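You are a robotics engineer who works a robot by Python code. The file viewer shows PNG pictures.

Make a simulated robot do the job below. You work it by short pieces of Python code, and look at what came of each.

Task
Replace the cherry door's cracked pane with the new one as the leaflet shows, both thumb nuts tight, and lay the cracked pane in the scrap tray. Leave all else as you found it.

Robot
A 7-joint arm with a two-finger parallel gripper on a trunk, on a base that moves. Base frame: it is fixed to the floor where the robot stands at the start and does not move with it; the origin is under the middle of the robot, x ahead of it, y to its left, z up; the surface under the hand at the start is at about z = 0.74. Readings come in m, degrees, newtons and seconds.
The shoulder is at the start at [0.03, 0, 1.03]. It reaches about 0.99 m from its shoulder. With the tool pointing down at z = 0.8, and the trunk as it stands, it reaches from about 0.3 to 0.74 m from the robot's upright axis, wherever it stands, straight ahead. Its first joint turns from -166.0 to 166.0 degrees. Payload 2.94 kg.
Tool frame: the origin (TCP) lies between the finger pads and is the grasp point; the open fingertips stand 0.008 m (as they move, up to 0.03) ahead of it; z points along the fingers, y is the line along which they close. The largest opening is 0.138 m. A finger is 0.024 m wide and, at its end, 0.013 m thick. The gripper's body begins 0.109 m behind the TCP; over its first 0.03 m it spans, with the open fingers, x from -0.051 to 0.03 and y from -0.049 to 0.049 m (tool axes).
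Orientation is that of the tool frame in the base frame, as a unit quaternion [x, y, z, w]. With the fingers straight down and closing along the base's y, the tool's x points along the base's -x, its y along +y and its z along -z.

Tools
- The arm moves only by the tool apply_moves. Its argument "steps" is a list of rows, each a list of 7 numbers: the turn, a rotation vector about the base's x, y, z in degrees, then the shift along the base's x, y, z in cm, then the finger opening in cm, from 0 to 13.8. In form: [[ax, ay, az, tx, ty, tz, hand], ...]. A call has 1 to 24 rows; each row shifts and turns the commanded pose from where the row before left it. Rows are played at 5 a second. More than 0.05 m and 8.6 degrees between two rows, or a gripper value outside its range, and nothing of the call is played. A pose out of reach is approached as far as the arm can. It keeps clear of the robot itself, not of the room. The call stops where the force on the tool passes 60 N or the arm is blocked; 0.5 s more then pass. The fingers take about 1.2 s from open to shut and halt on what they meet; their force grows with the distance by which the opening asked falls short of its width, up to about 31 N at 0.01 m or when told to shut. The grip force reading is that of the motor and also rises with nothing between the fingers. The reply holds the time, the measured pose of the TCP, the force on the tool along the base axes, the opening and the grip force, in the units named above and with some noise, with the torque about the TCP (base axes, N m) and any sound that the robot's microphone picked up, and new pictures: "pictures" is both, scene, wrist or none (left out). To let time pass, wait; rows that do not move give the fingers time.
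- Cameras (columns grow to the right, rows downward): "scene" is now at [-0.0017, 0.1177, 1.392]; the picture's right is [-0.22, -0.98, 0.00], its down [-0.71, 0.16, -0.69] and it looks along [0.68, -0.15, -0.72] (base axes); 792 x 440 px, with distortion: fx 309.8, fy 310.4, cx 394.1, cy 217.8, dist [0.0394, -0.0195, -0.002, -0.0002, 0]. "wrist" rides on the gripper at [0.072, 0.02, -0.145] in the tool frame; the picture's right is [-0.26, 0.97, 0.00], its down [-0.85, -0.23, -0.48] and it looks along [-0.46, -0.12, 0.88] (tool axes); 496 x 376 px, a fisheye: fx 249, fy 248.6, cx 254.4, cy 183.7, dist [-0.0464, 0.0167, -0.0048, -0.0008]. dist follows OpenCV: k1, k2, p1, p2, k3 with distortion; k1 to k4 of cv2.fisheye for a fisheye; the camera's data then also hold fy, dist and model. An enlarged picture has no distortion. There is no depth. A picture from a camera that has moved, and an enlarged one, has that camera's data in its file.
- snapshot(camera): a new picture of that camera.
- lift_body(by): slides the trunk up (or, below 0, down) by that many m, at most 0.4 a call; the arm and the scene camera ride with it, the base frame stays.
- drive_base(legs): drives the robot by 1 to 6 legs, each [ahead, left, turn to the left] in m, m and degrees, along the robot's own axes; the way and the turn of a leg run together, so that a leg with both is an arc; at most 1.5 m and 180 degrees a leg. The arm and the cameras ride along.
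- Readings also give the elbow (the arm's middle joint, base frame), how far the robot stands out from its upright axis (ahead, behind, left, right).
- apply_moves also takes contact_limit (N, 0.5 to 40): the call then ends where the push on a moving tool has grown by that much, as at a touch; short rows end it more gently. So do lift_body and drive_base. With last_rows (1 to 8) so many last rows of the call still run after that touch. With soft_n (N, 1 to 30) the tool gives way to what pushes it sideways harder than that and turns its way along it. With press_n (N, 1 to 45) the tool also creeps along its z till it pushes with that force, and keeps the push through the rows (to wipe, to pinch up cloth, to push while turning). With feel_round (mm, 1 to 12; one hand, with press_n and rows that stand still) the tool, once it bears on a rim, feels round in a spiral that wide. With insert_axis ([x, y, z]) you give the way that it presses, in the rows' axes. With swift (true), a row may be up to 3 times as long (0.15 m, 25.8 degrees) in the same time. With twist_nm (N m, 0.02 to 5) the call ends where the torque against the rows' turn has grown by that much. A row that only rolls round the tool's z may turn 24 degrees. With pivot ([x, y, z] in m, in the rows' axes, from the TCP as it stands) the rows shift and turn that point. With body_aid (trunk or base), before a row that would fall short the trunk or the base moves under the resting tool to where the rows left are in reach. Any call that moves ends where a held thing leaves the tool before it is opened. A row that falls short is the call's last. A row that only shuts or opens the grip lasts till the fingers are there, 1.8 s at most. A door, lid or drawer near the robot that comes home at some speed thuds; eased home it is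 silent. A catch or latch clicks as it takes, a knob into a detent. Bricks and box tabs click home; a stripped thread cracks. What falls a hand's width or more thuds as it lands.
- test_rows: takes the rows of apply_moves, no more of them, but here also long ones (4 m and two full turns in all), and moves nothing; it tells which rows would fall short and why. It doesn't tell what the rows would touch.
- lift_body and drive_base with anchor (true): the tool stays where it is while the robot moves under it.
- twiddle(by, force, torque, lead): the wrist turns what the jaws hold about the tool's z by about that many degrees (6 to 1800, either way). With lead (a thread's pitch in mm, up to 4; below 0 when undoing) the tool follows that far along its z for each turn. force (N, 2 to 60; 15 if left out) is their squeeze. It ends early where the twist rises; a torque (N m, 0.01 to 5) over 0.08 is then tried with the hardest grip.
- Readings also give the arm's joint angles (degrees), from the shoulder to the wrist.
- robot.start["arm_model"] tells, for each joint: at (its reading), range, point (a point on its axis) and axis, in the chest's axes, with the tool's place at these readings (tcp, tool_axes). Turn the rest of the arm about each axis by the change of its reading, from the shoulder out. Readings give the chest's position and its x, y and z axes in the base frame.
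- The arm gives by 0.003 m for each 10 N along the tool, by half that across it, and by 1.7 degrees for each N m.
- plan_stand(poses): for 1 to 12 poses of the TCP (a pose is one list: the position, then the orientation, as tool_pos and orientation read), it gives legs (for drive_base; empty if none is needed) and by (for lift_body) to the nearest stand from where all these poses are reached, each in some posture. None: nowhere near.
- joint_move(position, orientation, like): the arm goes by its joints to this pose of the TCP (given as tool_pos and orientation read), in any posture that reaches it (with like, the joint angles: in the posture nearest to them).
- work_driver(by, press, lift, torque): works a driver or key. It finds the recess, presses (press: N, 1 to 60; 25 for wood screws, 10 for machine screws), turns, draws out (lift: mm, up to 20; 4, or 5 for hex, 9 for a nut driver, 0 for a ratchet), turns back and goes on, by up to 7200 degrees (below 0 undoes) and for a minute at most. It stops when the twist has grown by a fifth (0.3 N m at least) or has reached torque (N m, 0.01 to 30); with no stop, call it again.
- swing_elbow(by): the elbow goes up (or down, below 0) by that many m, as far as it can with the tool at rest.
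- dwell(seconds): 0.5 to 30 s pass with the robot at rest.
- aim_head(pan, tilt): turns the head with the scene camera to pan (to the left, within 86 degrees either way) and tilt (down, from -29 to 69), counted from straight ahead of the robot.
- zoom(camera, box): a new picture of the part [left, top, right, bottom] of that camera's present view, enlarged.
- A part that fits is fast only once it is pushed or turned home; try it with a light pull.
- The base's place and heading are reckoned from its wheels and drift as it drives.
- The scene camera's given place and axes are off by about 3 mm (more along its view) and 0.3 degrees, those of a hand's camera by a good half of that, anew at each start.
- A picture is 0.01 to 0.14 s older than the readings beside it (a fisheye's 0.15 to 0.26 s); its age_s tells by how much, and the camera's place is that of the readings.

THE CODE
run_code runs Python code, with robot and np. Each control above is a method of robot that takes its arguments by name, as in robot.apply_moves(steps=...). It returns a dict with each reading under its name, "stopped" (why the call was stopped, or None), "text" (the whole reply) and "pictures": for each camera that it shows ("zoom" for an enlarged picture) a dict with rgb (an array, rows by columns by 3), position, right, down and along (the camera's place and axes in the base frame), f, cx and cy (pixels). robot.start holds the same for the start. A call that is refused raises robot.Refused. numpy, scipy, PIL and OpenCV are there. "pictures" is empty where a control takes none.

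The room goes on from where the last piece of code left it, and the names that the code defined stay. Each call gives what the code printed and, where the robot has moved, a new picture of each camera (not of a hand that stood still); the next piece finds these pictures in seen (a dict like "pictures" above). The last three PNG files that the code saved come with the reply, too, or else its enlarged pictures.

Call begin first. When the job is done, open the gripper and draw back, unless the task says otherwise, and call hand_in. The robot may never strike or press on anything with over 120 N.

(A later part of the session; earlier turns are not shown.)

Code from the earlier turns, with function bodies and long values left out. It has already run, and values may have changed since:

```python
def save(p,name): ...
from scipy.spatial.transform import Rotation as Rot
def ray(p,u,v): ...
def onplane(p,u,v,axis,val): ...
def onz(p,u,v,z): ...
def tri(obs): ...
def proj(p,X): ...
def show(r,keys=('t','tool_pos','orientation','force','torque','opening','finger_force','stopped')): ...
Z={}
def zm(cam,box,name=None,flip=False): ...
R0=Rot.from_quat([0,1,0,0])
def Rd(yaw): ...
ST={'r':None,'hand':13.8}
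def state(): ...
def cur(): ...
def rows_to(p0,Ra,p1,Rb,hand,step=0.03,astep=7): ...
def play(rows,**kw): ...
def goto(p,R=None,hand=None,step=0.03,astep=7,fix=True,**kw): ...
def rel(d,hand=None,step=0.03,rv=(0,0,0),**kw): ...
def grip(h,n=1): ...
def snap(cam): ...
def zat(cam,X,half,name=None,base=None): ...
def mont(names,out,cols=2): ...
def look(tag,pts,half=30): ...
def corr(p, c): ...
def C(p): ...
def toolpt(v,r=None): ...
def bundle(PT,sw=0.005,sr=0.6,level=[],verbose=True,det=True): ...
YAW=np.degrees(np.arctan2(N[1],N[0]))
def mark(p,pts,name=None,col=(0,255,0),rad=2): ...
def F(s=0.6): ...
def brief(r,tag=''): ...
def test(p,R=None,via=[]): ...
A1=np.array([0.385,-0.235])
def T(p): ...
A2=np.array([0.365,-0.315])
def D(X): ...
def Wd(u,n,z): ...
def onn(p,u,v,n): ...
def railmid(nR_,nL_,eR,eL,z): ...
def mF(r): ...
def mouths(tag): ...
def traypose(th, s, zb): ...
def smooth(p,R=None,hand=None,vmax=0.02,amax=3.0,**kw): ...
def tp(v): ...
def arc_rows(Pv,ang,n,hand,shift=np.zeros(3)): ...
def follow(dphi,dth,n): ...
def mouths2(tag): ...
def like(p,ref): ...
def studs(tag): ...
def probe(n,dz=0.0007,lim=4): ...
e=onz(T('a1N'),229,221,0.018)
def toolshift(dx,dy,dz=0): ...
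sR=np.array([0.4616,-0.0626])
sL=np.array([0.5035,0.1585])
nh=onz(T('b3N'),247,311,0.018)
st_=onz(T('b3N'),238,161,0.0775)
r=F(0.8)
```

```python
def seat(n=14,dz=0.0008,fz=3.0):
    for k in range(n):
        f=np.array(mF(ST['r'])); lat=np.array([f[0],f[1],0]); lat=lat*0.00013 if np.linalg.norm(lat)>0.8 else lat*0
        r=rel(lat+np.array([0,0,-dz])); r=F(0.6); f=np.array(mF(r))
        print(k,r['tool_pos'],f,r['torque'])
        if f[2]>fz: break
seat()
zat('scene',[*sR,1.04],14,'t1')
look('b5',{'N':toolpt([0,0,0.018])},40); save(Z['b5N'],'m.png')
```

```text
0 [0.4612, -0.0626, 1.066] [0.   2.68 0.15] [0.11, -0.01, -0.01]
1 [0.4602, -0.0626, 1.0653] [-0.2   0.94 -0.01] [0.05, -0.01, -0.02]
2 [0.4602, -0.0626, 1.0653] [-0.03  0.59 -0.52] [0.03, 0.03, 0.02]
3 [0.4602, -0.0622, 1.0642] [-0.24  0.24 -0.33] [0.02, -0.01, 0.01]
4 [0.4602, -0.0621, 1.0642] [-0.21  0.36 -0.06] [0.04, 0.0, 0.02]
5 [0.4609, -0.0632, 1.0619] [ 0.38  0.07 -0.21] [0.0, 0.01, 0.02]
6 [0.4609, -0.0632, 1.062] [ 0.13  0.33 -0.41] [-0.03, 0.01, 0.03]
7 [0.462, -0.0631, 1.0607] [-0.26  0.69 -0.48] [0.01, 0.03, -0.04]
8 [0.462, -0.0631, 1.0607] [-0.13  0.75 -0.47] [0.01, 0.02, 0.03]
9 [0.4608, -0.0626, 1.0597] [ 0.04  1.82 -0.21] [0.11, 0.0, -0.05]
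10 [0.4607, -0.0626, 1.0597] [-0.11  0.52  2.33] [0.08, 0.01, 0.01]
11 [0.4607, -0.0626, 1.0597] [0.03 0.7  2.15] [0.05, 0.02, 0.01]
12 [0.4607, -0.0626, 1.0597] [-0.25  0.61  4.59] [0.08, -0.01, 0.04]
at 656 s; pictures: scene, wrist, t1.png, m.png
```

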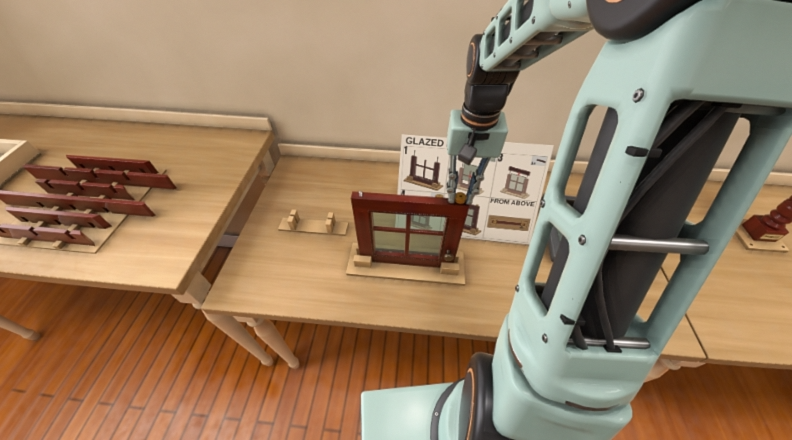

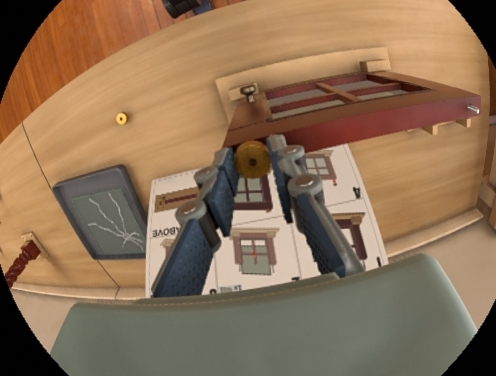

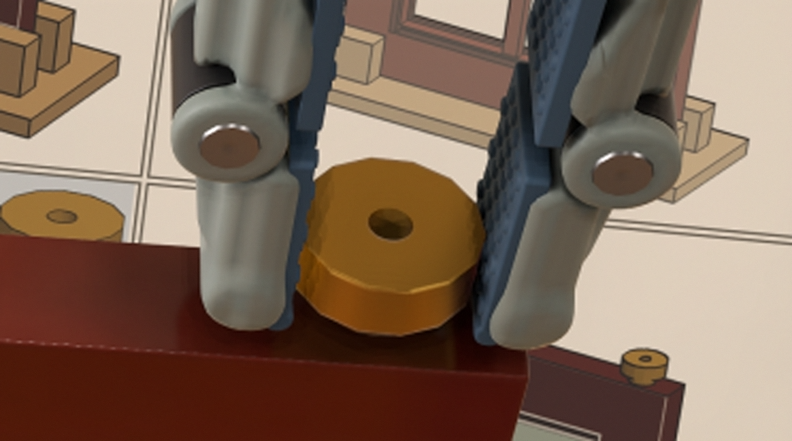

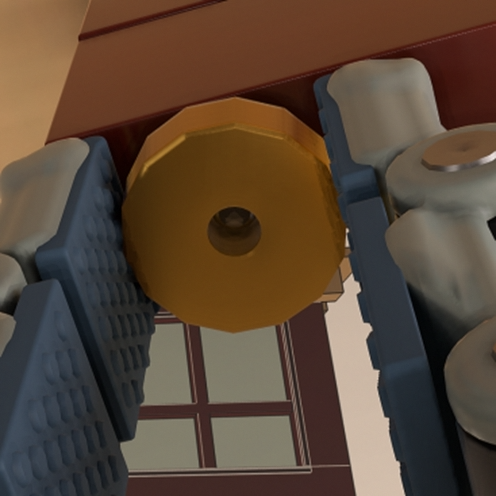

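```python
r=robot.twiddle(by=540,force=15,lead=1.0); ST['r']=r; ST['hand']=r['opening']*100; print(r['text'])
zat('scene',[*sR,1.04],14,'t1')
look('b6',{'N':toolpt([0,0,0.018])},40); save(Z['b6N'],'m.png')
```

```text
t: 689.9
tool_pos: [0.4621, -0.0623, 1.0569]
orientation: [0.093, 0.996, -0.005, 0.001]
force: [0.3, 0.6, 0.3]
mean force: [-0.1, -0.1, -0.09]
torque: [0.04, -0.01, -0.02]
opening: 0.0407
finger_force: 0.1
joint angles: [10.2, 16.7, 2.6, 110.7, -1.7, 52.4, 4.0]
elbow: [0.1642, -0.0216, 1.5155]
trunk travel left (down, up): [-0.4, 0.054]
robot x, y, heading: [0.0011, 0.002, -0.0]
stands out: [0.514, 0.283, 0.283, 0.283]
chest position: [-0.0004, 0.0003, 1.1805]
chest axes: [[1.0, 0.0, 0.0], [0.0, 1.0, 0.0], [0.0, 0.0, 1.0]]
head pan, tilt: [-5.0, 49.9]
fingers rolled: 540.0
strokes: 5
at 690 s; pictures: scene, wrist, t1.png, m.png
```

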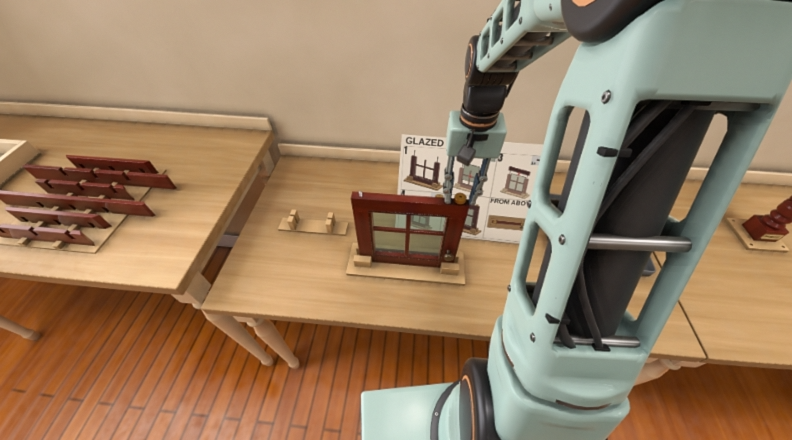

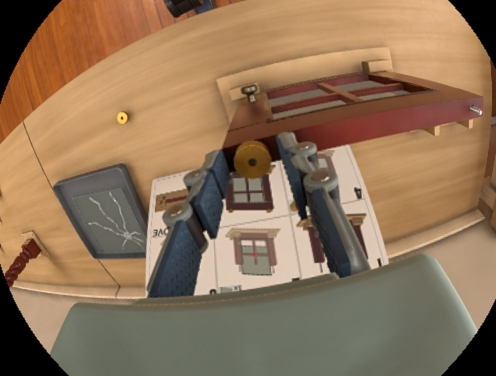

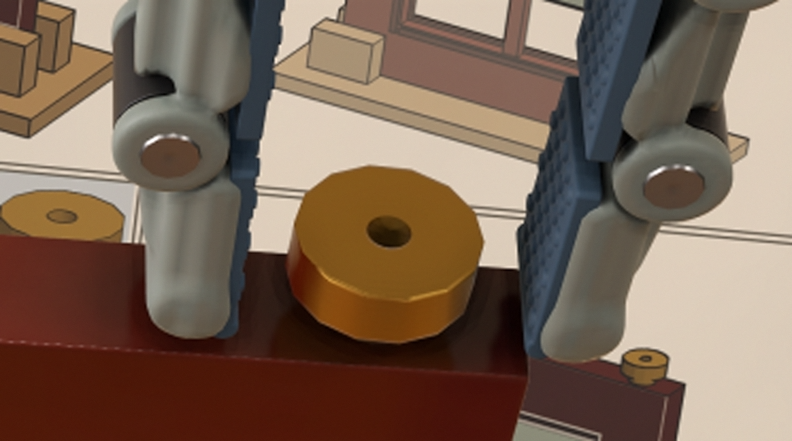

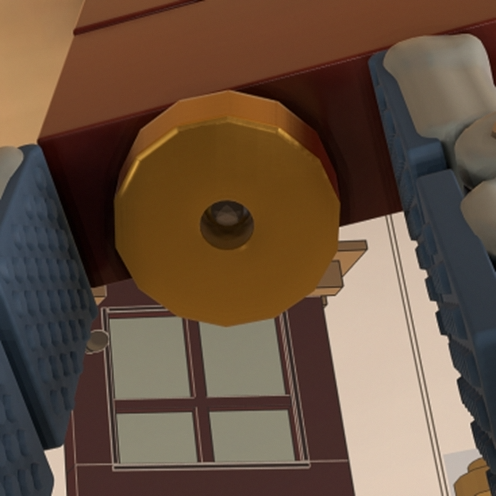

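```python
for k in range(3):
    r=robot.twiddle(by=1400,force=15,lead=1.0); ST['r']=r; ST['hand']=r['opening']*100; print(r['text'].split('head pan')[1]); brief(r); print(r['joint angles'])
    if r['stopped'] or 'stopped' in r['text']: break
zat('scene',[*sR,1.04],14,'t1')
look('b7',{'N':toolpt([0,0,0.018])},40); save(Z['b7N'],'m.png')
```

```text
, tilt: [-5.0, 49.9]
fingers rolled: 962.0
strokes: 9
stopped: it turns too hard, or the strokes slip, at about 0.33 N m
 p [ 0.4611 -0.0633  1.0518] rpy [ -0.3   0.2 -12.4] F [-0.5, -0.5, -0.8] T [0.01, -0.01, -0.02] open 0.0398 ff 0.0 it turns too hard, or the strokes slip, at about 0.33 N m
[5.6, 17.4, -3.0, 110.7, 0.8, 52.1, 3.6]
at 760 s; pictures: scene, wrist, t1.png, m.png
```

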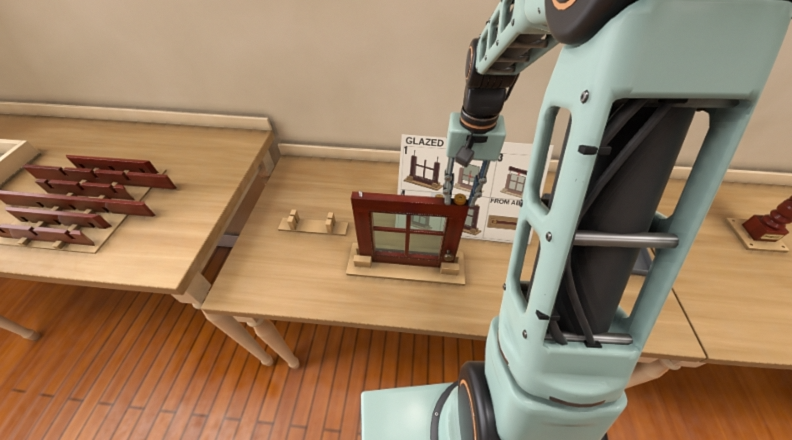

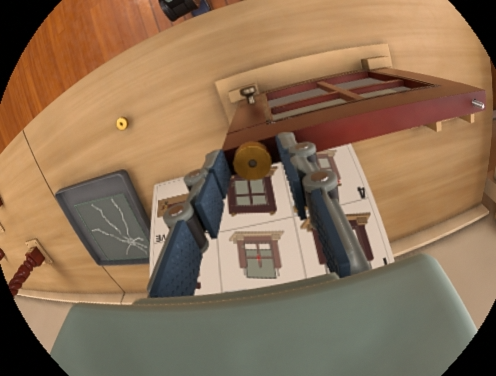

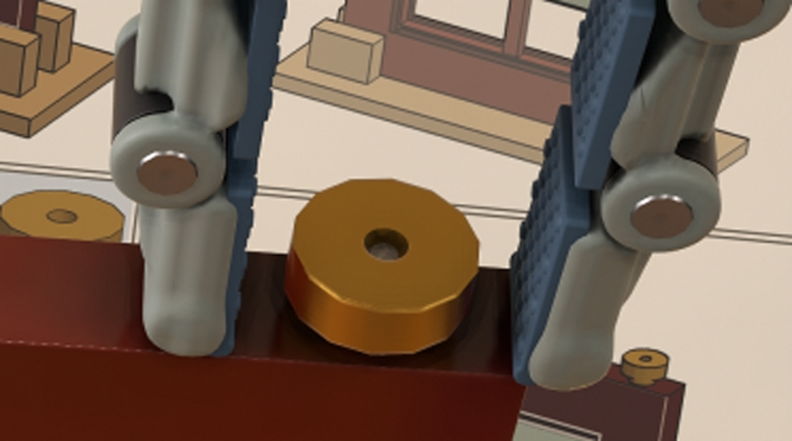

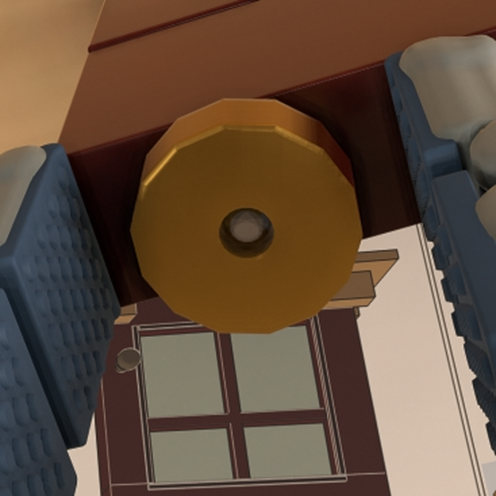

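```python
def avgT(n=4):
    ts=[]
    for i in range(n):
        r=F(0.5); ts.append(r['torque'])
    return np.mean(ts,0),r
def feel(maxT=0.45,n=14,step=1.0):
    out=0
    for k in range(n):
        r=rel([0,0,0],rv=[0,0,-step]); out+=step; t,r=avgT(2)
        e=(Rot.from_quat(r['orientation'])*R0.inv()).as_euler('xyz',degrees=True)
        print(out,'yaw %.1f'%e[2],'T',t.round(2),'F',mF(r), r.get('sound',''))
        if abs(t[2])>maxT: break
    return out
r=rel([0,0,0.0015]); grip(3.2); grip(0); t,r=avgT(2); brief(r); print(t,mF(r))
look('b8',{'N':toolpt([0,0,0.018])},40)
turned=feel()
look('b9',{'N':toolpt([0,0,0.018])},40); mont([Z['b8N']['rgb'],like('b9N','b8N')],'m.png')
```

```text
p [ 0.4614 -0.0622  1.0536] rpy [ -0.3   0.2 -12.4] F [0.9, 0.6, 0.7] T [0.05, 0.01, 0.03] open 0.0247 ff 30.6 
[0.055 0.    0.005] [-0.05, 0.4, 0.26]
1.0 yaw -13.3 T [-0.    0.04  0.11] F [0.22, 0.06, 0.28] 
2.0 yaw -14.4 T [-0.01  0.02  0.13] F [0.28, 0.03, 0.02] 
3.0 yaw -15.4 T [0.02 0.02 0.12] F [0.01, 0.03, 0.41] 
4.0 yaw -16.6 T [-0.    0.01  0.13] F [-0.18, -0.46, 0.07] 
5.0 yaw -17.5 T [-0.02 -0.01  0.18] F [-0.5, -0.22, -0.16] 
6.0 yaw -18.5 T [-0.02 -0.02  0.14] F [0.13, -0.02, 0.14] 
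7.0 yaw -19.6 T [0.02 0.   0.1 ] F [-0.07, -0.05, 0.15] 
8.0 yaw -20.5 T [-0.01  0.    0.1 ] F [-0.14, -0.08, -0.26] 
9.0 yaw -21.6 T [0.   0.02 0.18] F [-1.02, -0.14, -0.2] 
10.0 yaw -22.7 T [ 0.04 -0.    0.14] F [-0.29, 0.28, -0.05] 
11.0 yaw -23.4 T [-0.    0.    0.13] F [-0.24, 0.2, 0.2] 
12.0 yaw -24.4 T [ 0.01 -0.01  0.12] F [0.09, 0.07, 0.07] 
13.0 yaw -25.5 T [-0.   -0.01  0.11] F [0.14, 0.46, 0.27] 
14.0 yaw -26.6 T [ 0.02 -0.02  0.07] F [-1.19, -0.13, -2.91]
at 785 s; pictures: scene, wrist, m.png
```

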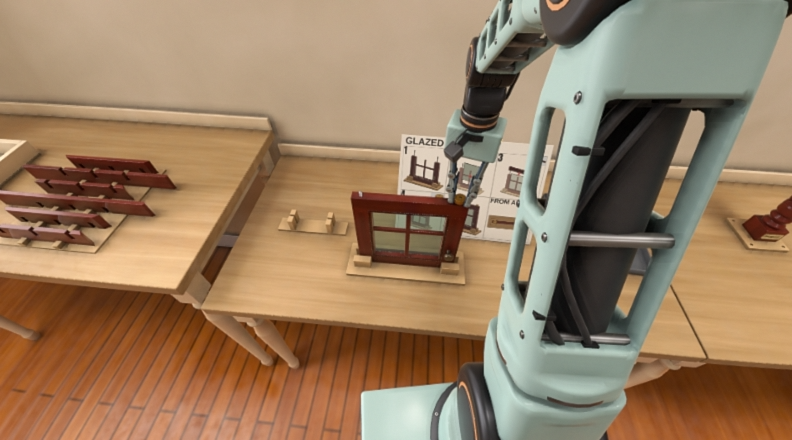

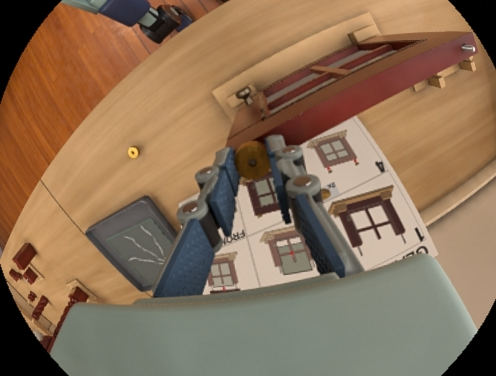

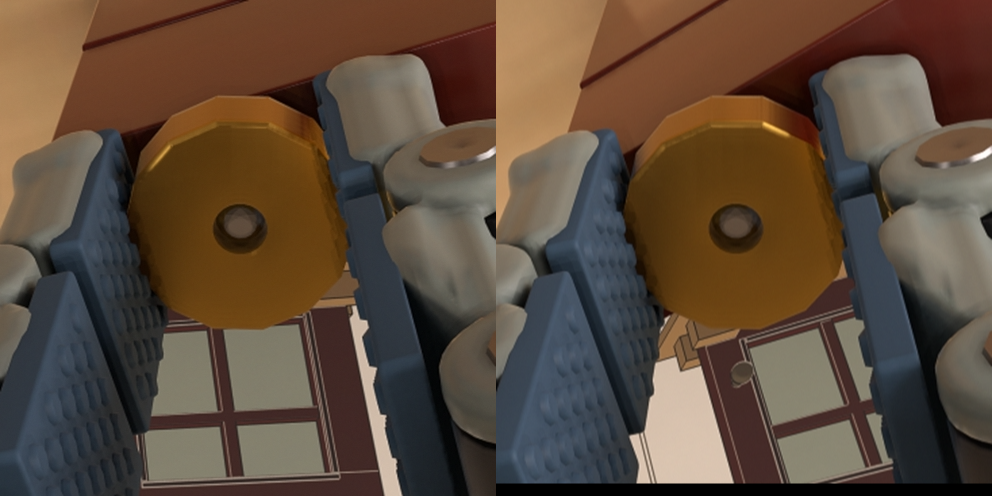

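```python
r=rel([0,0,-0.0005])
turned+=feel(maxT=0.40,n=16,step=4.0)
look('b10',{'N':toolpt([0,0,0.018])},40); mont([Z['b8N']['rgb'],like('b10N','b8N')],'m.png')
```

```text
4.0 yaw -30.4 T [ 0.   -0.    0.09] F [-2.84, 0.08, 0.56] 
8.0 yaw -34.6 T [ 0.04 -0.04  0.11] F [-1.16, 0.1, -0.53] 
12.0 yaw -38.5 T [ 0.01 -0.04  0.16] F [-0.61, -0.25, -0.08] 
16.0 yaw -42.5 T [ 0.   -0.04  0.17] F [-0.75, -0.4, -0.22] 
20.0 yaw -46.3 T [ 0.02 -0.01  0.11] F [-0.67, -0.09, 0.21] 
24.0 yaw -50.2 T [-0.   -0.01  0.17] F [-0.76, 0.05, -0.35] 
28.0 yaw -54.4 T [-0.04 -0.02  0.2 ] F [-0.42, -0.03, 0.09] 
32.0 yaw -58.3 T [-0.04 -0.    0.18] F [-0.17, -0.14, 0.03] 
36.0 yaw -62.3 T [-0.03  0.02  0.14] F [-0.76, 0.03, 0.05] 
40.0 yaw -66.4 T [ 0.02 -0.    0.15] F [0.12, 0.19, -0.2] 
44.0 yaw -70.4 T [-0.02  0.    0.22] F [-0.17, -0.46, -0.25] 
48.0 yaw -74.6 T [ 0.01 -0.04  0.22] F [0.29, 0.12, -0.07] 
52.0 yaw -78.6 T [0.   0.   0.18] F [0.03, 0.04, 0.43] 
56.0 yaw -82.3 T [0.01 0.   0.18] F [0.09, -0.45, 2.53] 
60.0 yaw -86.5 T [ 0.   -0.    0.24] F [-0.2, -0.07, 2.45] 
64.0 yaw -90.5 T [-0.01  0.02  0.24] F [-0.12, -0.45, 3.19]
at 811 s; pictures: scene, wrist, m.png
```

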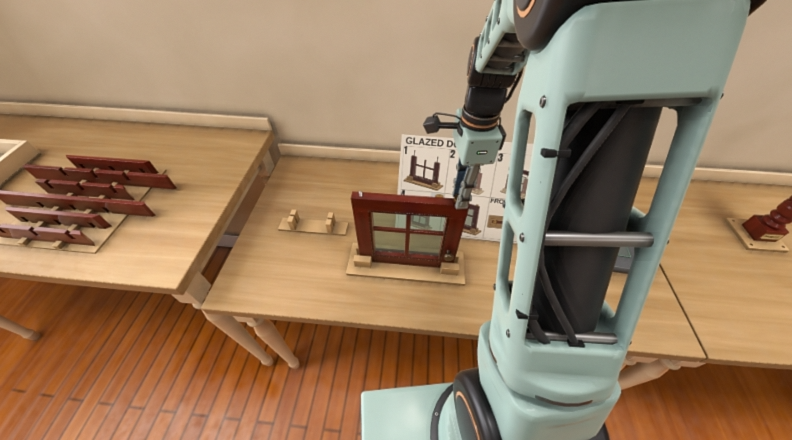

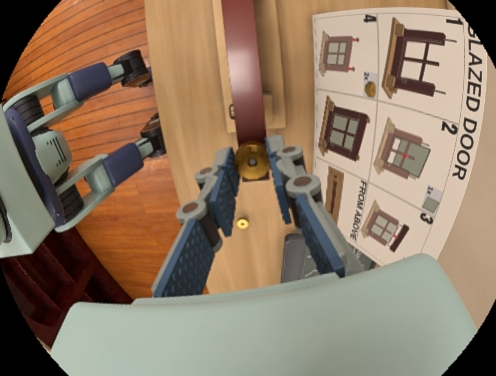

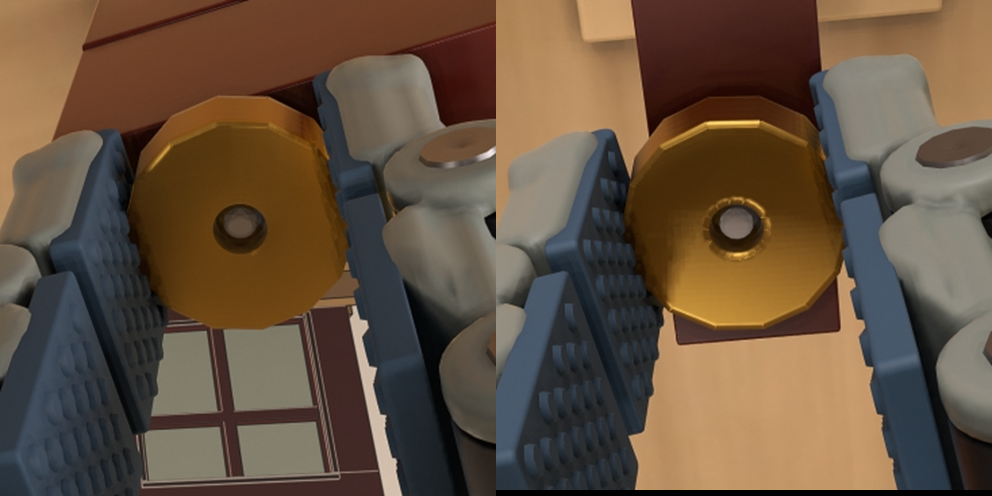

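```python
print(ST['r']['joint angles'])
grip(4.0); r=rel([0,0,0.0003],rv=[0,0,128.6]); grip(3.2); grip(0); t,r=avgT(2); brief(r); print(t,mF(r),r['joint angles'])
look('b11',{'N':toolpt([0,0,0.018])},40)
def feel(maxT=0.45,n=14,step=1.0):
    out=0
    for k in range(n):
        r=rel([0,0,-step/360*0.001],rv=[0,0,-step]); out+=step; t0=r['torque'][2]; snd=[l for l in r['text'].split('\n') if 'sound' in l.lower() or 'hear' in l.lower()]
        t,r=avgT(3)
        e=(Rot.from_quat(r['orientation'])*R0.inv()).as_euler('xyz',degrees=True)
        print(out,'yaw %.1f'%e[2],'T',t0,t.round(2),'F',mF(r),r['opening'],snd)
        if abs(t[2])>maxT or snd: break
    return out
turned+=feel(maxT=0.40,n=20,step=7.0)
look('b12',{'N':toolpt([0,0,0.018])},40); mont([Z['b11N']['rgb'],like('b12N','b11N')],'m.png'); print(turned)
```

```text
[-5.3, 17.9, -16.2, 110.6, 6.5, 52.5, 76.6]
 p [ 0.4621 -0.0637  1.0537] rpy [-0.  -0.1 37.9] F [0.5, -0.4, -0.3] T [-0.05, -0.01, 0.04] open 0.0259 ff 30.3 
[-0.055 -0.015  0.035] [0.16, -0.41, 0.12] [12.7, 17.1, 5.2, 110.9, -2.1, 52.0, -44.4]
7.0 yaw 31.1 T 0.39 [0.   0.04 0.18] F [-0.42, 0.44, 0.32] 0.0268 []
14.0 yaw 24.0 T 0.29 [0.03 0.01 0.14] F [0.33, 0.32, 0.19] 0.0268 []
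21.0 yaw 17.1 T 0.18 [-0.01  0.03  0.12] F [-0.71, 1.66, -0.18] 0.0268 []
28.0 yaw 10.1 T 0.06 [ 0.   -0.    0.02] F [-0.47, 0.03, -0.18] 0.0268 []
35.0 yaw 2.9 T 0.04 [-0.02 -0.04  0.  ] F [-0.07, 0.08, -0.46] 0.0253 []
42.0 yaw -3.9 T 0.52 [-0.02 -0.01  0.22] F [0.45, -0.03, -0.42] 0.0253 []
49.0 yaw -10.9 T 0.53 [ 0.05 -0.02  0.21] F [0.17, 2.85, -0.21] 0.0257 []
56.0 yaw -17.9 T 0.46 [-0.01  0.01  0.26] F [0.08, 2.68, 0.09] 0.0257 []
63.0 yaw -24.7 T 0.4 [ 0.01 -0.01  0.16] F [-0.14, -0.28, -0.28] 0.0264 []
70.0 yaw -31.9 T 0.21 [ 0.   -0.03  0.13] F [0.28, 1.01, -0.11] 0.027 []
77.0 yaw -38.5 T 0.19 [-0.02  0.03  0.16] F [0.67, 2.56, 0.31] 0.027 []
84.0 yaw -46.1 T 0.12 [ 0.02 -0.01  0.07] F [-0.25, -0.76, -0.01] 0.0263 []
91.0 yaw -53.2 T -0.02 [ 0.03  0.01 -0.05] F [-1.23, 0.19, -2.77] 0.0261 []
98.0 yaw -59.7 T 0.32 [0.01 0.04 0.16] F [0.16, -0.44, -0.22] 0.0246 []
105.0 yaw -66.8 T 0.49 [ 0.02 -0.05  0.19] F [1.57, 0.75, -0.26] 0.0256 []
112.0 yaw -73.7 T 0.36 [0.01 0.01 0.2 ] F [-0.12, 0.02, -0.19] 0.0262 []
119.0 yaw -80.9 T 0.31 [-0.02 -0.01  0.16] F [-1.03, -2.55, 0.1] 0.0269 []
126.0 yaw -87.6 T 0.21 [ 0.02 -0.01  0.1 ] F [-0.33, 0.22, 0.35] 0.0269 []
133.0 yaw -94.9 T 0.09 [0.02 0.01 0.05] F [-0.59, 0.77, 0.14] 0.0266 []
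140.0 yaw -102.2 T 0.01 [-0.01 -0.04 -0.04] F [-1.12, -0.74, -0.61] 0.0256 []
218.0
at 860 s; pictures: scene, wrist, m.png
```

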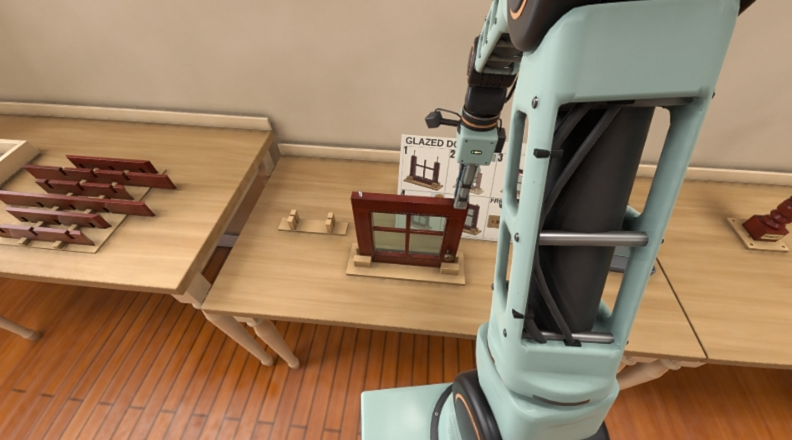

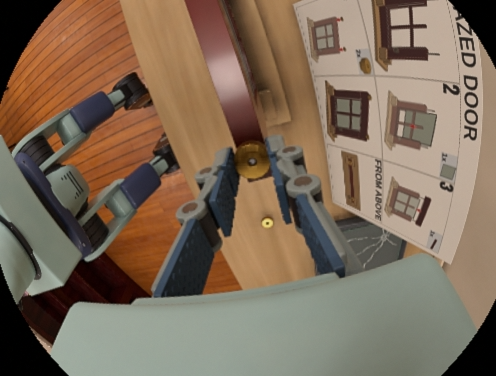

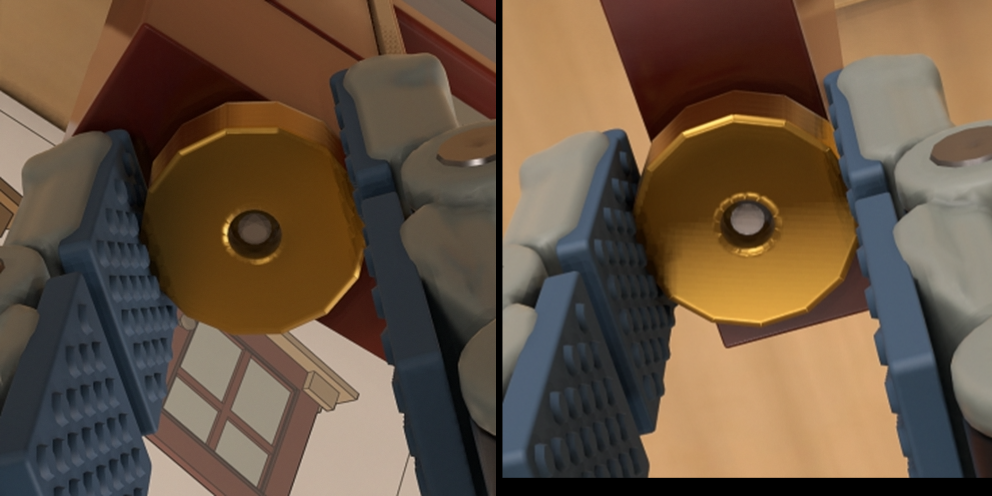

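```python
grip(4.4); r=rel([0,0,0.03],step=0.006); r=rel([0,0,0.03])
r=goto([*A2,1.11],Rd(YAW),fix=False)
r=goto([*A2,0.81],Rd(YAW)); 
r=goto([0.364,-0.3153,0.773],Rd(YAW),step=0.004,contact_limit=3); brief(r); print(r['joint angles'])
look('c5',{'N':toolpt([0,0,0.018])},40); mont([Z['a1N']['rgb'],like('c5N','a1N')],'m.png')
```

```text
p [ 0.3643 -0.3175  0.7716] rpy [  0.2   0.1 -10.6] F [0.1, 0.4, 0.4] T [-0.01, 0.0, 0.03] open 0.0445 ff 0.0 
[37.7, 54.4, -7.1, 106.2, 16.7, 20.5, -46.9]
at 873 s; pictures: scene, wrist, m.png
```

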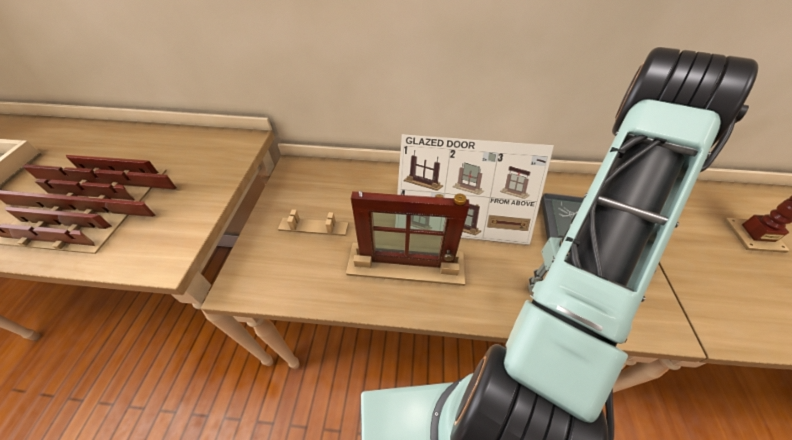

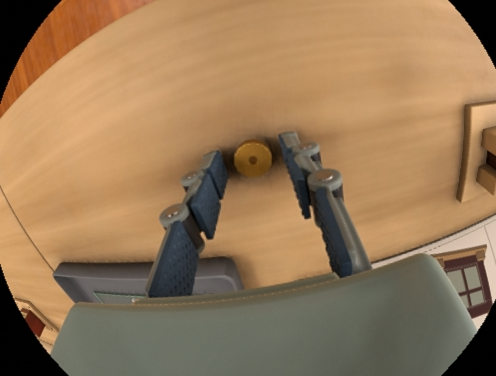

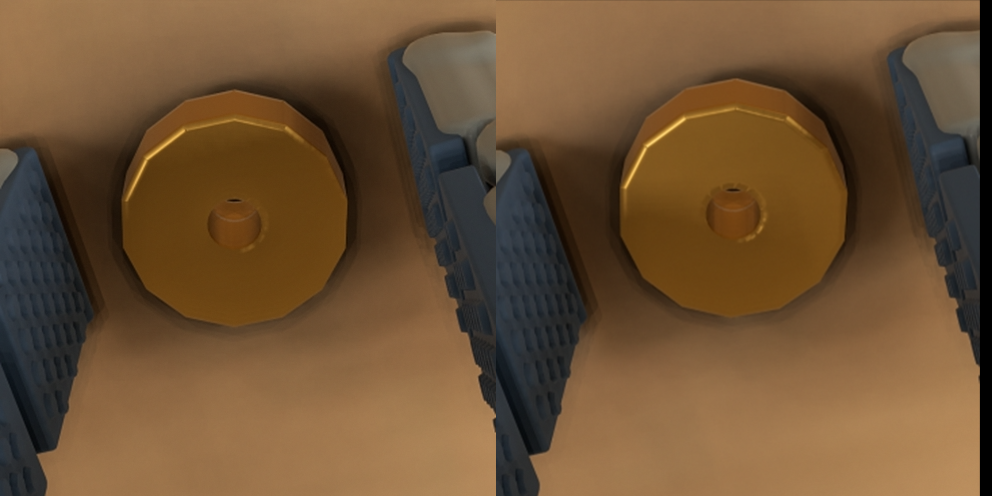

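```python
e=onz(T('a1N'),237,215,0.0175); print(e*1000)
r=rel(toolshift(e[0]+0.00115,e[1]-0.00013)+np.array([0,0,0.0006]))
grip(3.2); grip(0); r=F(0.8); brief(r); print(mF(r))
r=rel([0,0,0.03],step=0.005)
look('c6',{'N':toolpt([0,0,0.018])},40)
r=goto([*A2,1.12],Rd(YAW),fix=False)
r=goto([*sL,1.12],Rd(YAW),fix=False)
r=goto([*sL,1.11],Rd(YAW)); brief(r); print(r['joint angles'])
look('c7',{'N':toolpt([0.008,0,0.03])},40)
mont(['c6N','c7N'],'m.png')
```

```text
[ 0.5902  0.9784 17.5   ]
 p [ 0.363  -0.3159  0.7712] rpy [  0.3  -0.3 -11. ] F [0.0, -0.3, 0.5] T [-0.04, -0.01, -0.03] open 0.0263 ff 30.9 
[0.28, -0.03, 0.13]
 p [0.504  0.1582 1.109 ] rpy [ -0.1  -0.2 -10.7] F [0.1, -0.4, -1.9] T [0.01, 0.0, -0.04] open 0.0263 ff 30.5 
[-16.2, 22.0, 3.1, 93.3, -1.5, 64.6, 30.3]
at 885 s; pictures: scene, wrist, m.png
```

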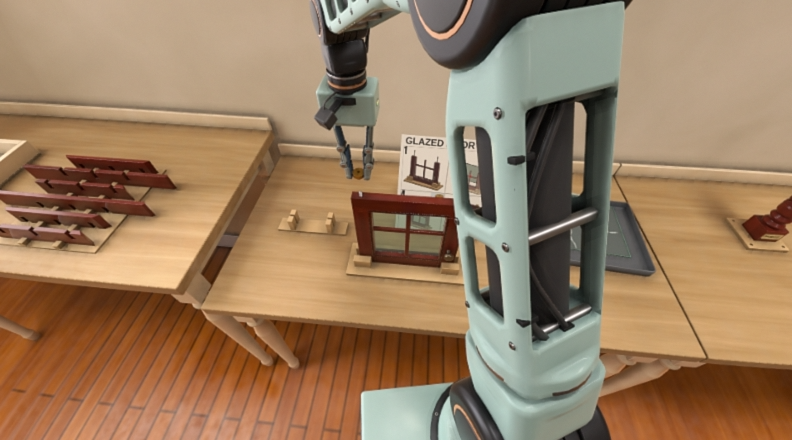

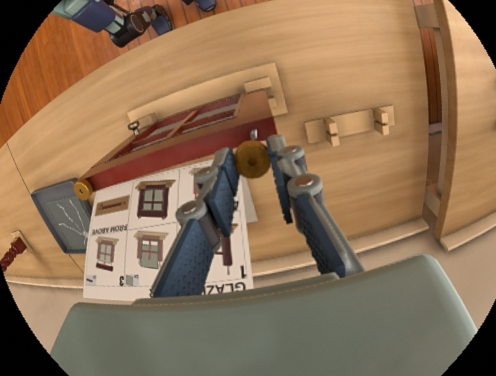

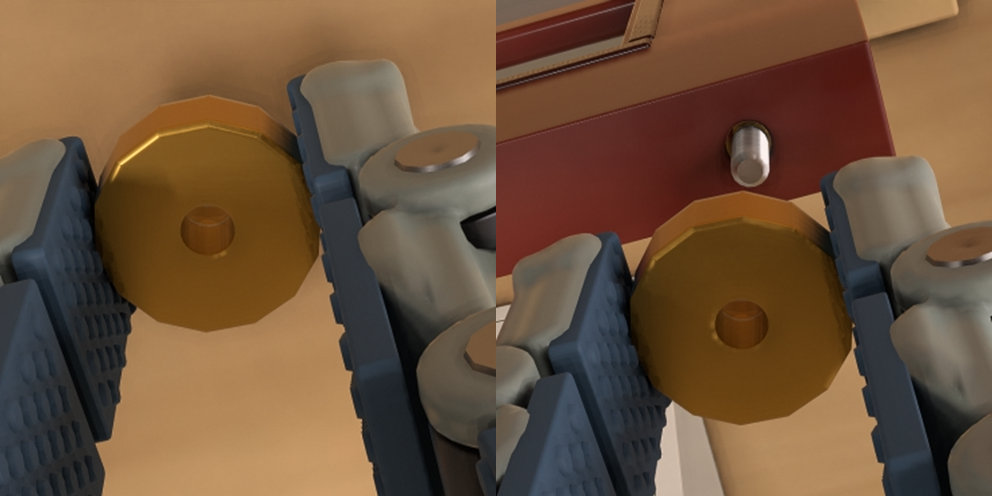

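```python
nh=onz(T('c7N'),246,324,0.018); st_=onz(T('c7N'),254,171,0.0765); print(nh*1000,st_*1000)
r=rel(toolshift(st_[0]-(nh[0]+0.00115)*1.0,st_[1]-nh[1])*0.8)
r=rel([0,0,-0.038],step=0.008); brief(r)
zat('scene',[*sL,1.04],14,'t0')
r=rel([0,0,-0.006],step=0.00075,contact_limit=3); r=F(0.8); brief(r); print(mF(r))
if mF(r)[2]<3: seat(n=18)
zat('scene',[*sL,1.04],14,'t1'); mont(['t0','t1'],'m2.png')
look('c8',{'N':toolpt([0,0,0.018])},40); save(Z['c8N'],'m.png')
```

```text
[-0.5125  0.2386 18.    ] [ 0.2151  1.0666 76.5   ]
 p [0.5037 0.1577 1.0723] rpy [ -0.1  -0.2 -10.7] F [0.3, -0.2, -0.1] T [-0.03, 0.01, -0.03] open 0.0263 ff 30.5 
 p [0.5029 0.1583 1.0642] rpy [ -0.1  -0.2 -10.7] F [0.0, 0.6, -0.3] T [0.04, -0.01, 0.01] open 0.0263 ff 30.3 
[0.1, -0.27, -0.7]
0 [0.5029, 0.1583, 1.064] [ 0.01 -0.05 -0.48] [0.02, 0.0, 0.01]
1 [0.5024, 0.1584, 1.0643] [-0.04 -0.1  -0.22] [0.01, 0.01, -0.02]
2 [0.5037, 0.1583, 1.0626] [-0.01 -0.11 -0.55] [0.02, 0.01, 0.0]
3 [0.5026, 0.1585, 1.0622] [-0.1  -0.07 -0.62] [0.04, 0.03, 0.02]
4 [0.5027, 0.1586, 1.0624] [-0.11 -0.01 -0.54] [-0.02, 0.02, 0.02]
5 [0.502, 0.1587, 1.0617] [ 0.02 -0.09 -0.56] [0.01, 0.03, 0.01]
6 [0.5035, 0.1577, 1.0599] [ 0.32 -0.05 -0.11] [-0.01, -0.03, 0.0]
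7 [0.5035, 0.1577, 1.06] [ 0.31 -0.3  -0.53] [-0.02, -0.02, 0.0]
8 [0.5034, 0.1584, 1.0583] [ 0.4  -0.17 -2.05] [0.03, -0.06, -0.01]
9 [0.5034, 0.1584, 1.0583] [-0.16 -0.87  0.1 ] [0.0, -0.02, 0.01]
10 [0.5034, 0.1584, 1.0583] [ 0.17 -0.18 -0.46] [-0.07, -0.05, -0.03]
11 [0.5034, 0.1584, 1.0583] [0.11 0.07 2.51] [-0.01, 0.01, -0.07]
12 [0.5034, 0.1584, 1.0583] [-0.63 -0.13  6.71] [0.0, 0.01, 0.01]
at 903 s; pictures: scene, wrist, t1.png, m2.png, m.png
```

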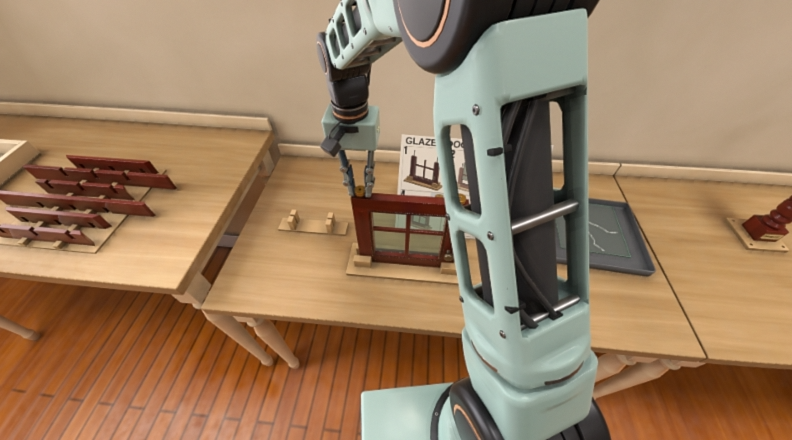

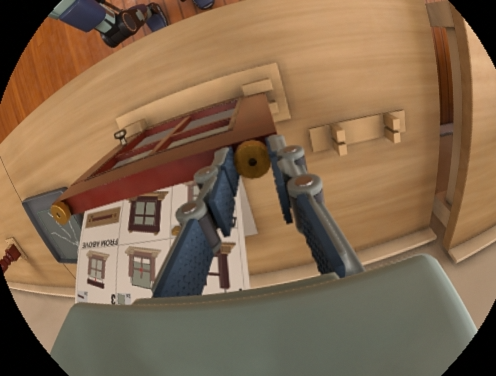

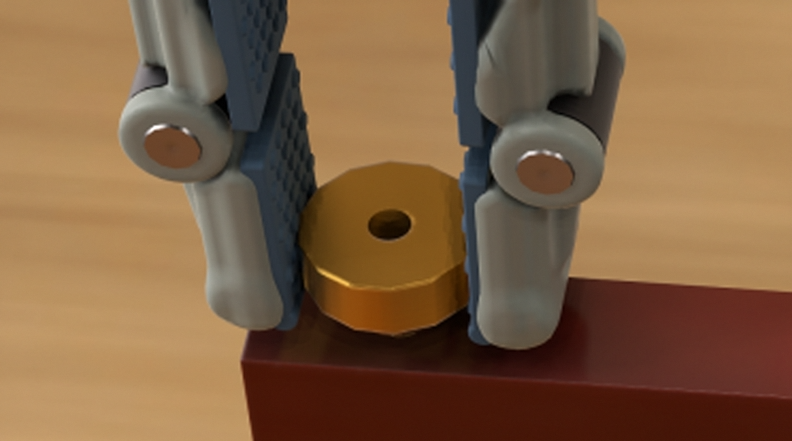

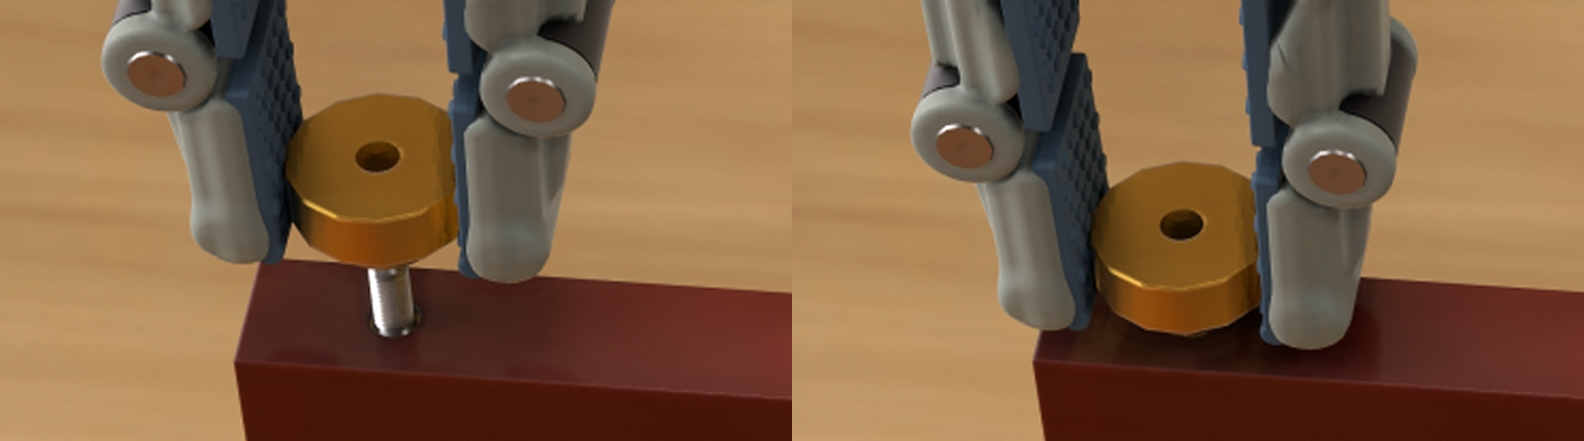

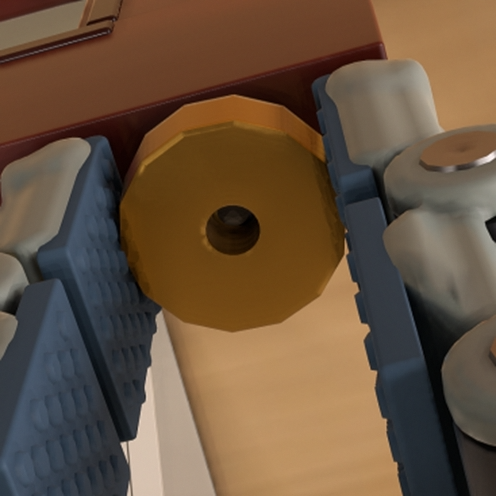

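```python
r=rel([0,0,0.0006])
r=robot.twiddle(by=540,force=15,lead=1.0); ST['r']=r; ST['hand']=r['opening']*100; print(r['text'].split('head pan')[1]); brief(r)
zat('scene',[*sL,1.04],14,'t0')
if not r['stopped']:
    if r['tool_pos'][2]<1.0565: r=rel([0,0,0.0565-(r['tool_pos'][2]-1.0)])
    for k in range(2):
        r=robot.twiddle(by=1400,force=15,lead=1.0); ST['r']=r; ST['hand']=r['opening']*100; print(r['text'].split('head pan')[1]); brief(r); print(r['joint angles'])
        if r['stopped'] or 'stopped' in r['text']: break
zat('scene',[*sL,1.04],14,'t1'); mont(['t0','t1'],'m2.png')
look('c9',{'N':toolpt([0,0,0.018])},40); mont([Z['g4L']['rgb'],like('c9N','g4L')],'m.png')
```

```text
, tilt: [-5.0, 49.9]
fingers rolled: 540.0
strokes: 5
 p [0.5031 0.1574 1.0558] rpy [ -0.3  -0.3 -11.2] F [0.0, -0.4, 0.0] T [0.03, 0.01, -0.01] open 0.04 ff 0.0 
, tilt: [-5.0, 49.9]
fingers rolled: 967.0
strokes: 9
stopped: it turns too hard, or the strokes slip, at about 0.28 N m
 p [0.5028 0.159  1.0534] rpy [-0.6  0.5  0.6] F [-0.2, -0.4, -0.4] T [-0.01, 0.02, 0.02] open 0.0381 ff 0.0 it turns too hard, or the strokes slip, at about 0.28 N m
[-27.9, 26.6, -11.8, 96.9, 5.5, 57.6, 13.8]
at 1011 s; pictures: scene, wrist, t1.png, m2.png, m.png
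```

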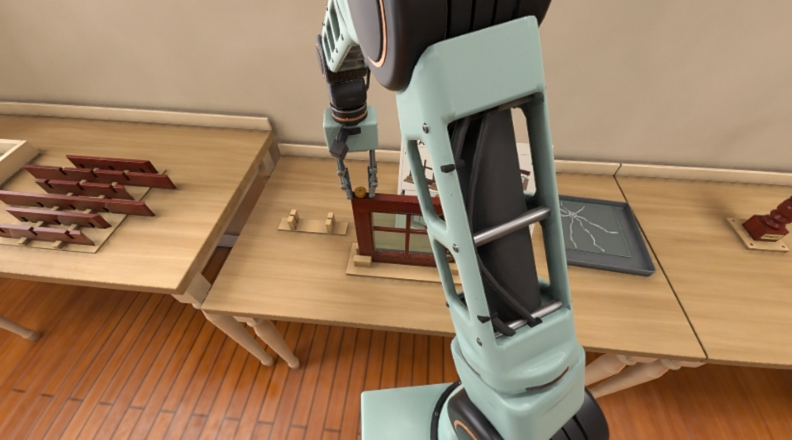

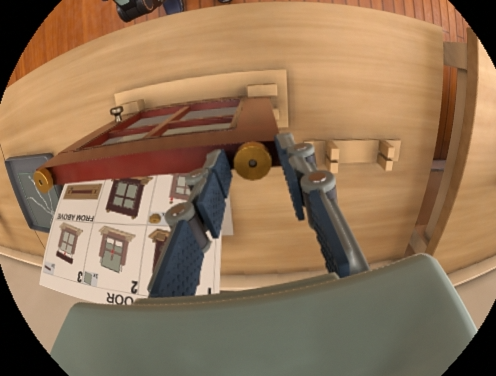

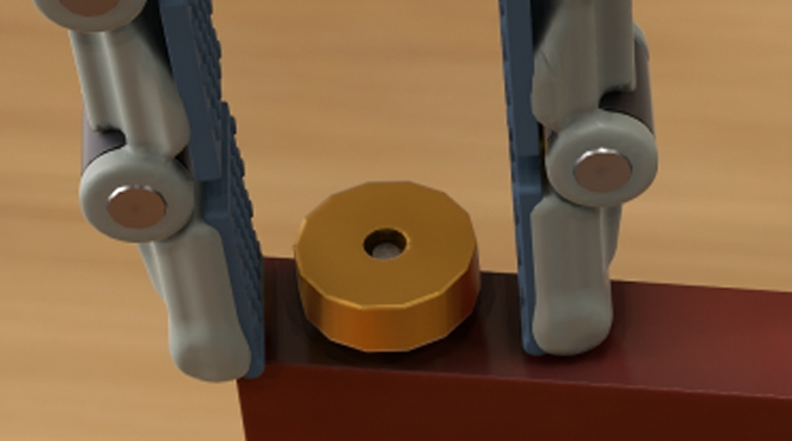

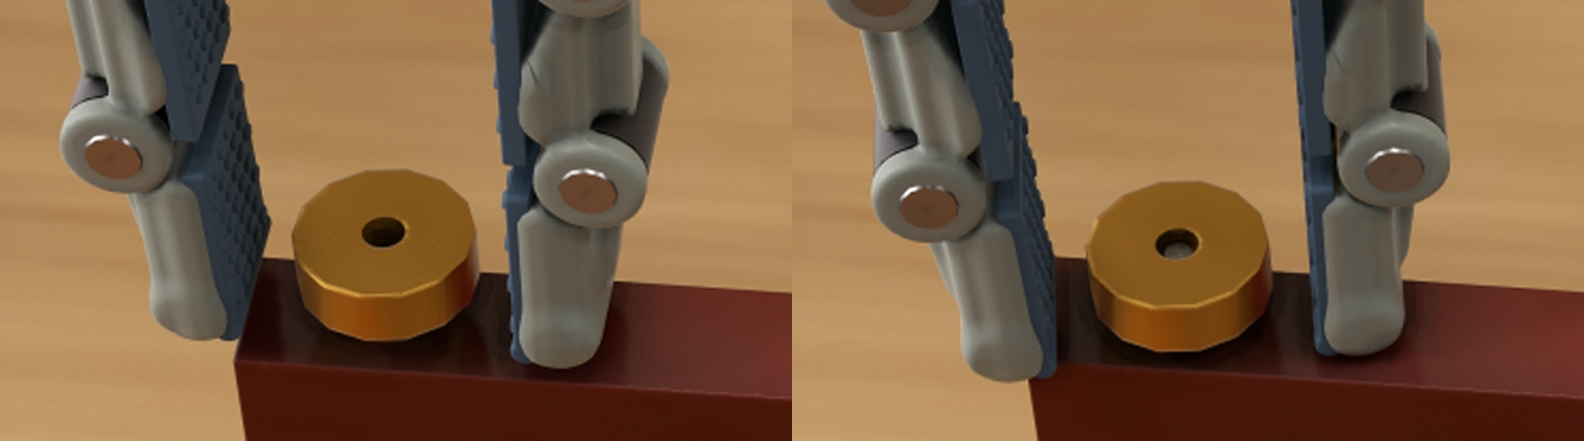

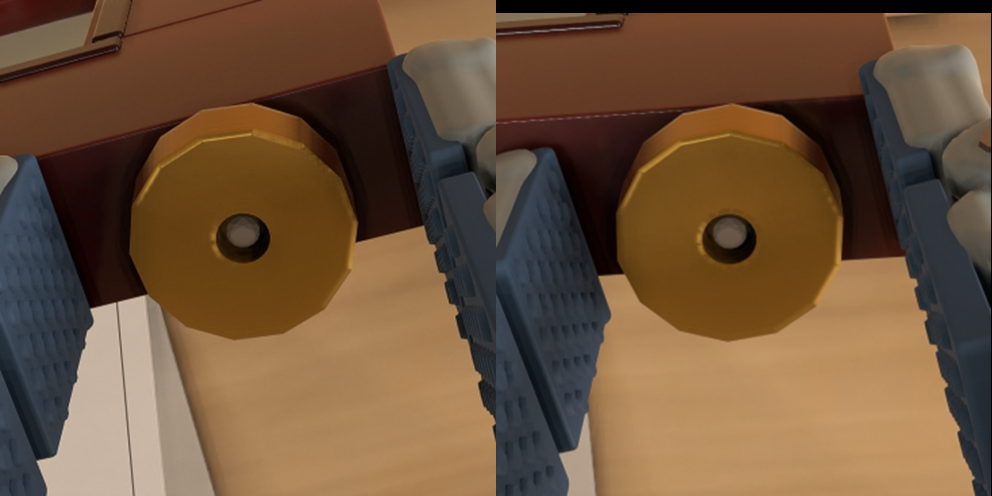

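```python
e=onz(T('g4L'),234,238,0.018); print(e*1000)
r=rel(toolshift(e[0]+0.00115,e[1]-0.00013)*0.7,rv=[0,0,40]); 
grip(3.2); grip(0); t,r=avgT(2); brief(r); print(t,mF(r),r['joint angles'])
look('e1',{'N':toolpt([0,0,0.018])},40)
def feel2(n=16,step=7.0,maxT=0.55):
    out=0;o0=ST['r']['opening']
    for k in range(n):
        r=rel([0,0,-step/360*0.001],rv=[0,0,-step]); out+=step
        snd=[l for l in r['text'].split('\n') if 'sound' in l.lower() or 'hear' in l.lower() or 'crack' in l.lower()]
        print(out,'T',r['torque'],'F',r['force'],r['opening'],snd)
        if abs(r['torque'][2])>maxT or snd: break
    return out
tl2=feel2()
look('e2',{'N':toolpt([0,0,0.018])},40); mont([Z['e1N']['rgb'],like('e2N','e1N')],'m.png')
```

```text
[-1.6081  0.0634 18.    ]
 p [0.5038 0.1586 1.0518] rpy [-0.5  0.2 40.9] F [-1.8, 1.0, 0.1] T [0.05, 0.04, 0.05] open 0.0254 ff 31.4 
[0.05  0.045 0.045] [-1.54, 1.69, 0.09] [-21.3, 26.1, -3.1, 97.2, 0.8, 56.8, -22.8]
7.0 T [0.01, 0.0, 0.24] F [-0.4, 2.8, -1.0] 0.0254 []
14.0 T [-0.06, 0.02, 0.32] F [1.6, 0.6, -0.1] 0.0254 []
21.0 T [0.0, -0.02, 0.11] F [0.6, 0.6, -2.2] 0.0254 []
28.0 T [-0.02, 0.03, 0.26] F [-0.1, -0.2, 0.2] 0.0254 []
35.0 T [-0.02, -0.06, 0.36] F [0.6, -0.3, -2.2] 0.0254 []
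42.0 T [0.07, -0.04, 0.35] F [-0.8, -1.3, -2.8] 0.0254 []
49.0 T [-0.01, -0.04, 0.4] F [-0.6, -1.6, -2.7] 0.0254 []
56.0 T [0.03, -0.05, 0.36] F [-0.7, -0.6, -3.0] 0.0254 []
63.0 T [-0.02, 0.1, 0.39] F [0.2, -0.2, -5.5] 0.0254 []
70.0 T [-0.01, 0.02, 0.45] F [0.2, -3.5, -3.4] 0.0254 []
77.0 T [-0.01, 0.05, 0.39] F [-0.9, -2.7, -0.1] 0.0265 []
84.0 T [-0.01, 0.0, 0.33] F [-1.3, -3.3, 0.4] 0.0267 []
91.0 T [-0.02, 0.03, 0.22] F [-1.5, -2.4, 0.1] 0.0267 []
98.0 T [-0.01, 0.02, 0.1] F [-0.7, -1.5, 0.1] 0.0265 []
105.0 T [-0.02, 0.01, 0.01] F [-1.4, -2.0, -0.2] 0.0257 []
112.0 T [-0.03, 0.03, 0.3] F [-1.4, -1.7, 0.3] 0.0248 []
at 1026 s; pictures: scene, wrist, m.png
```

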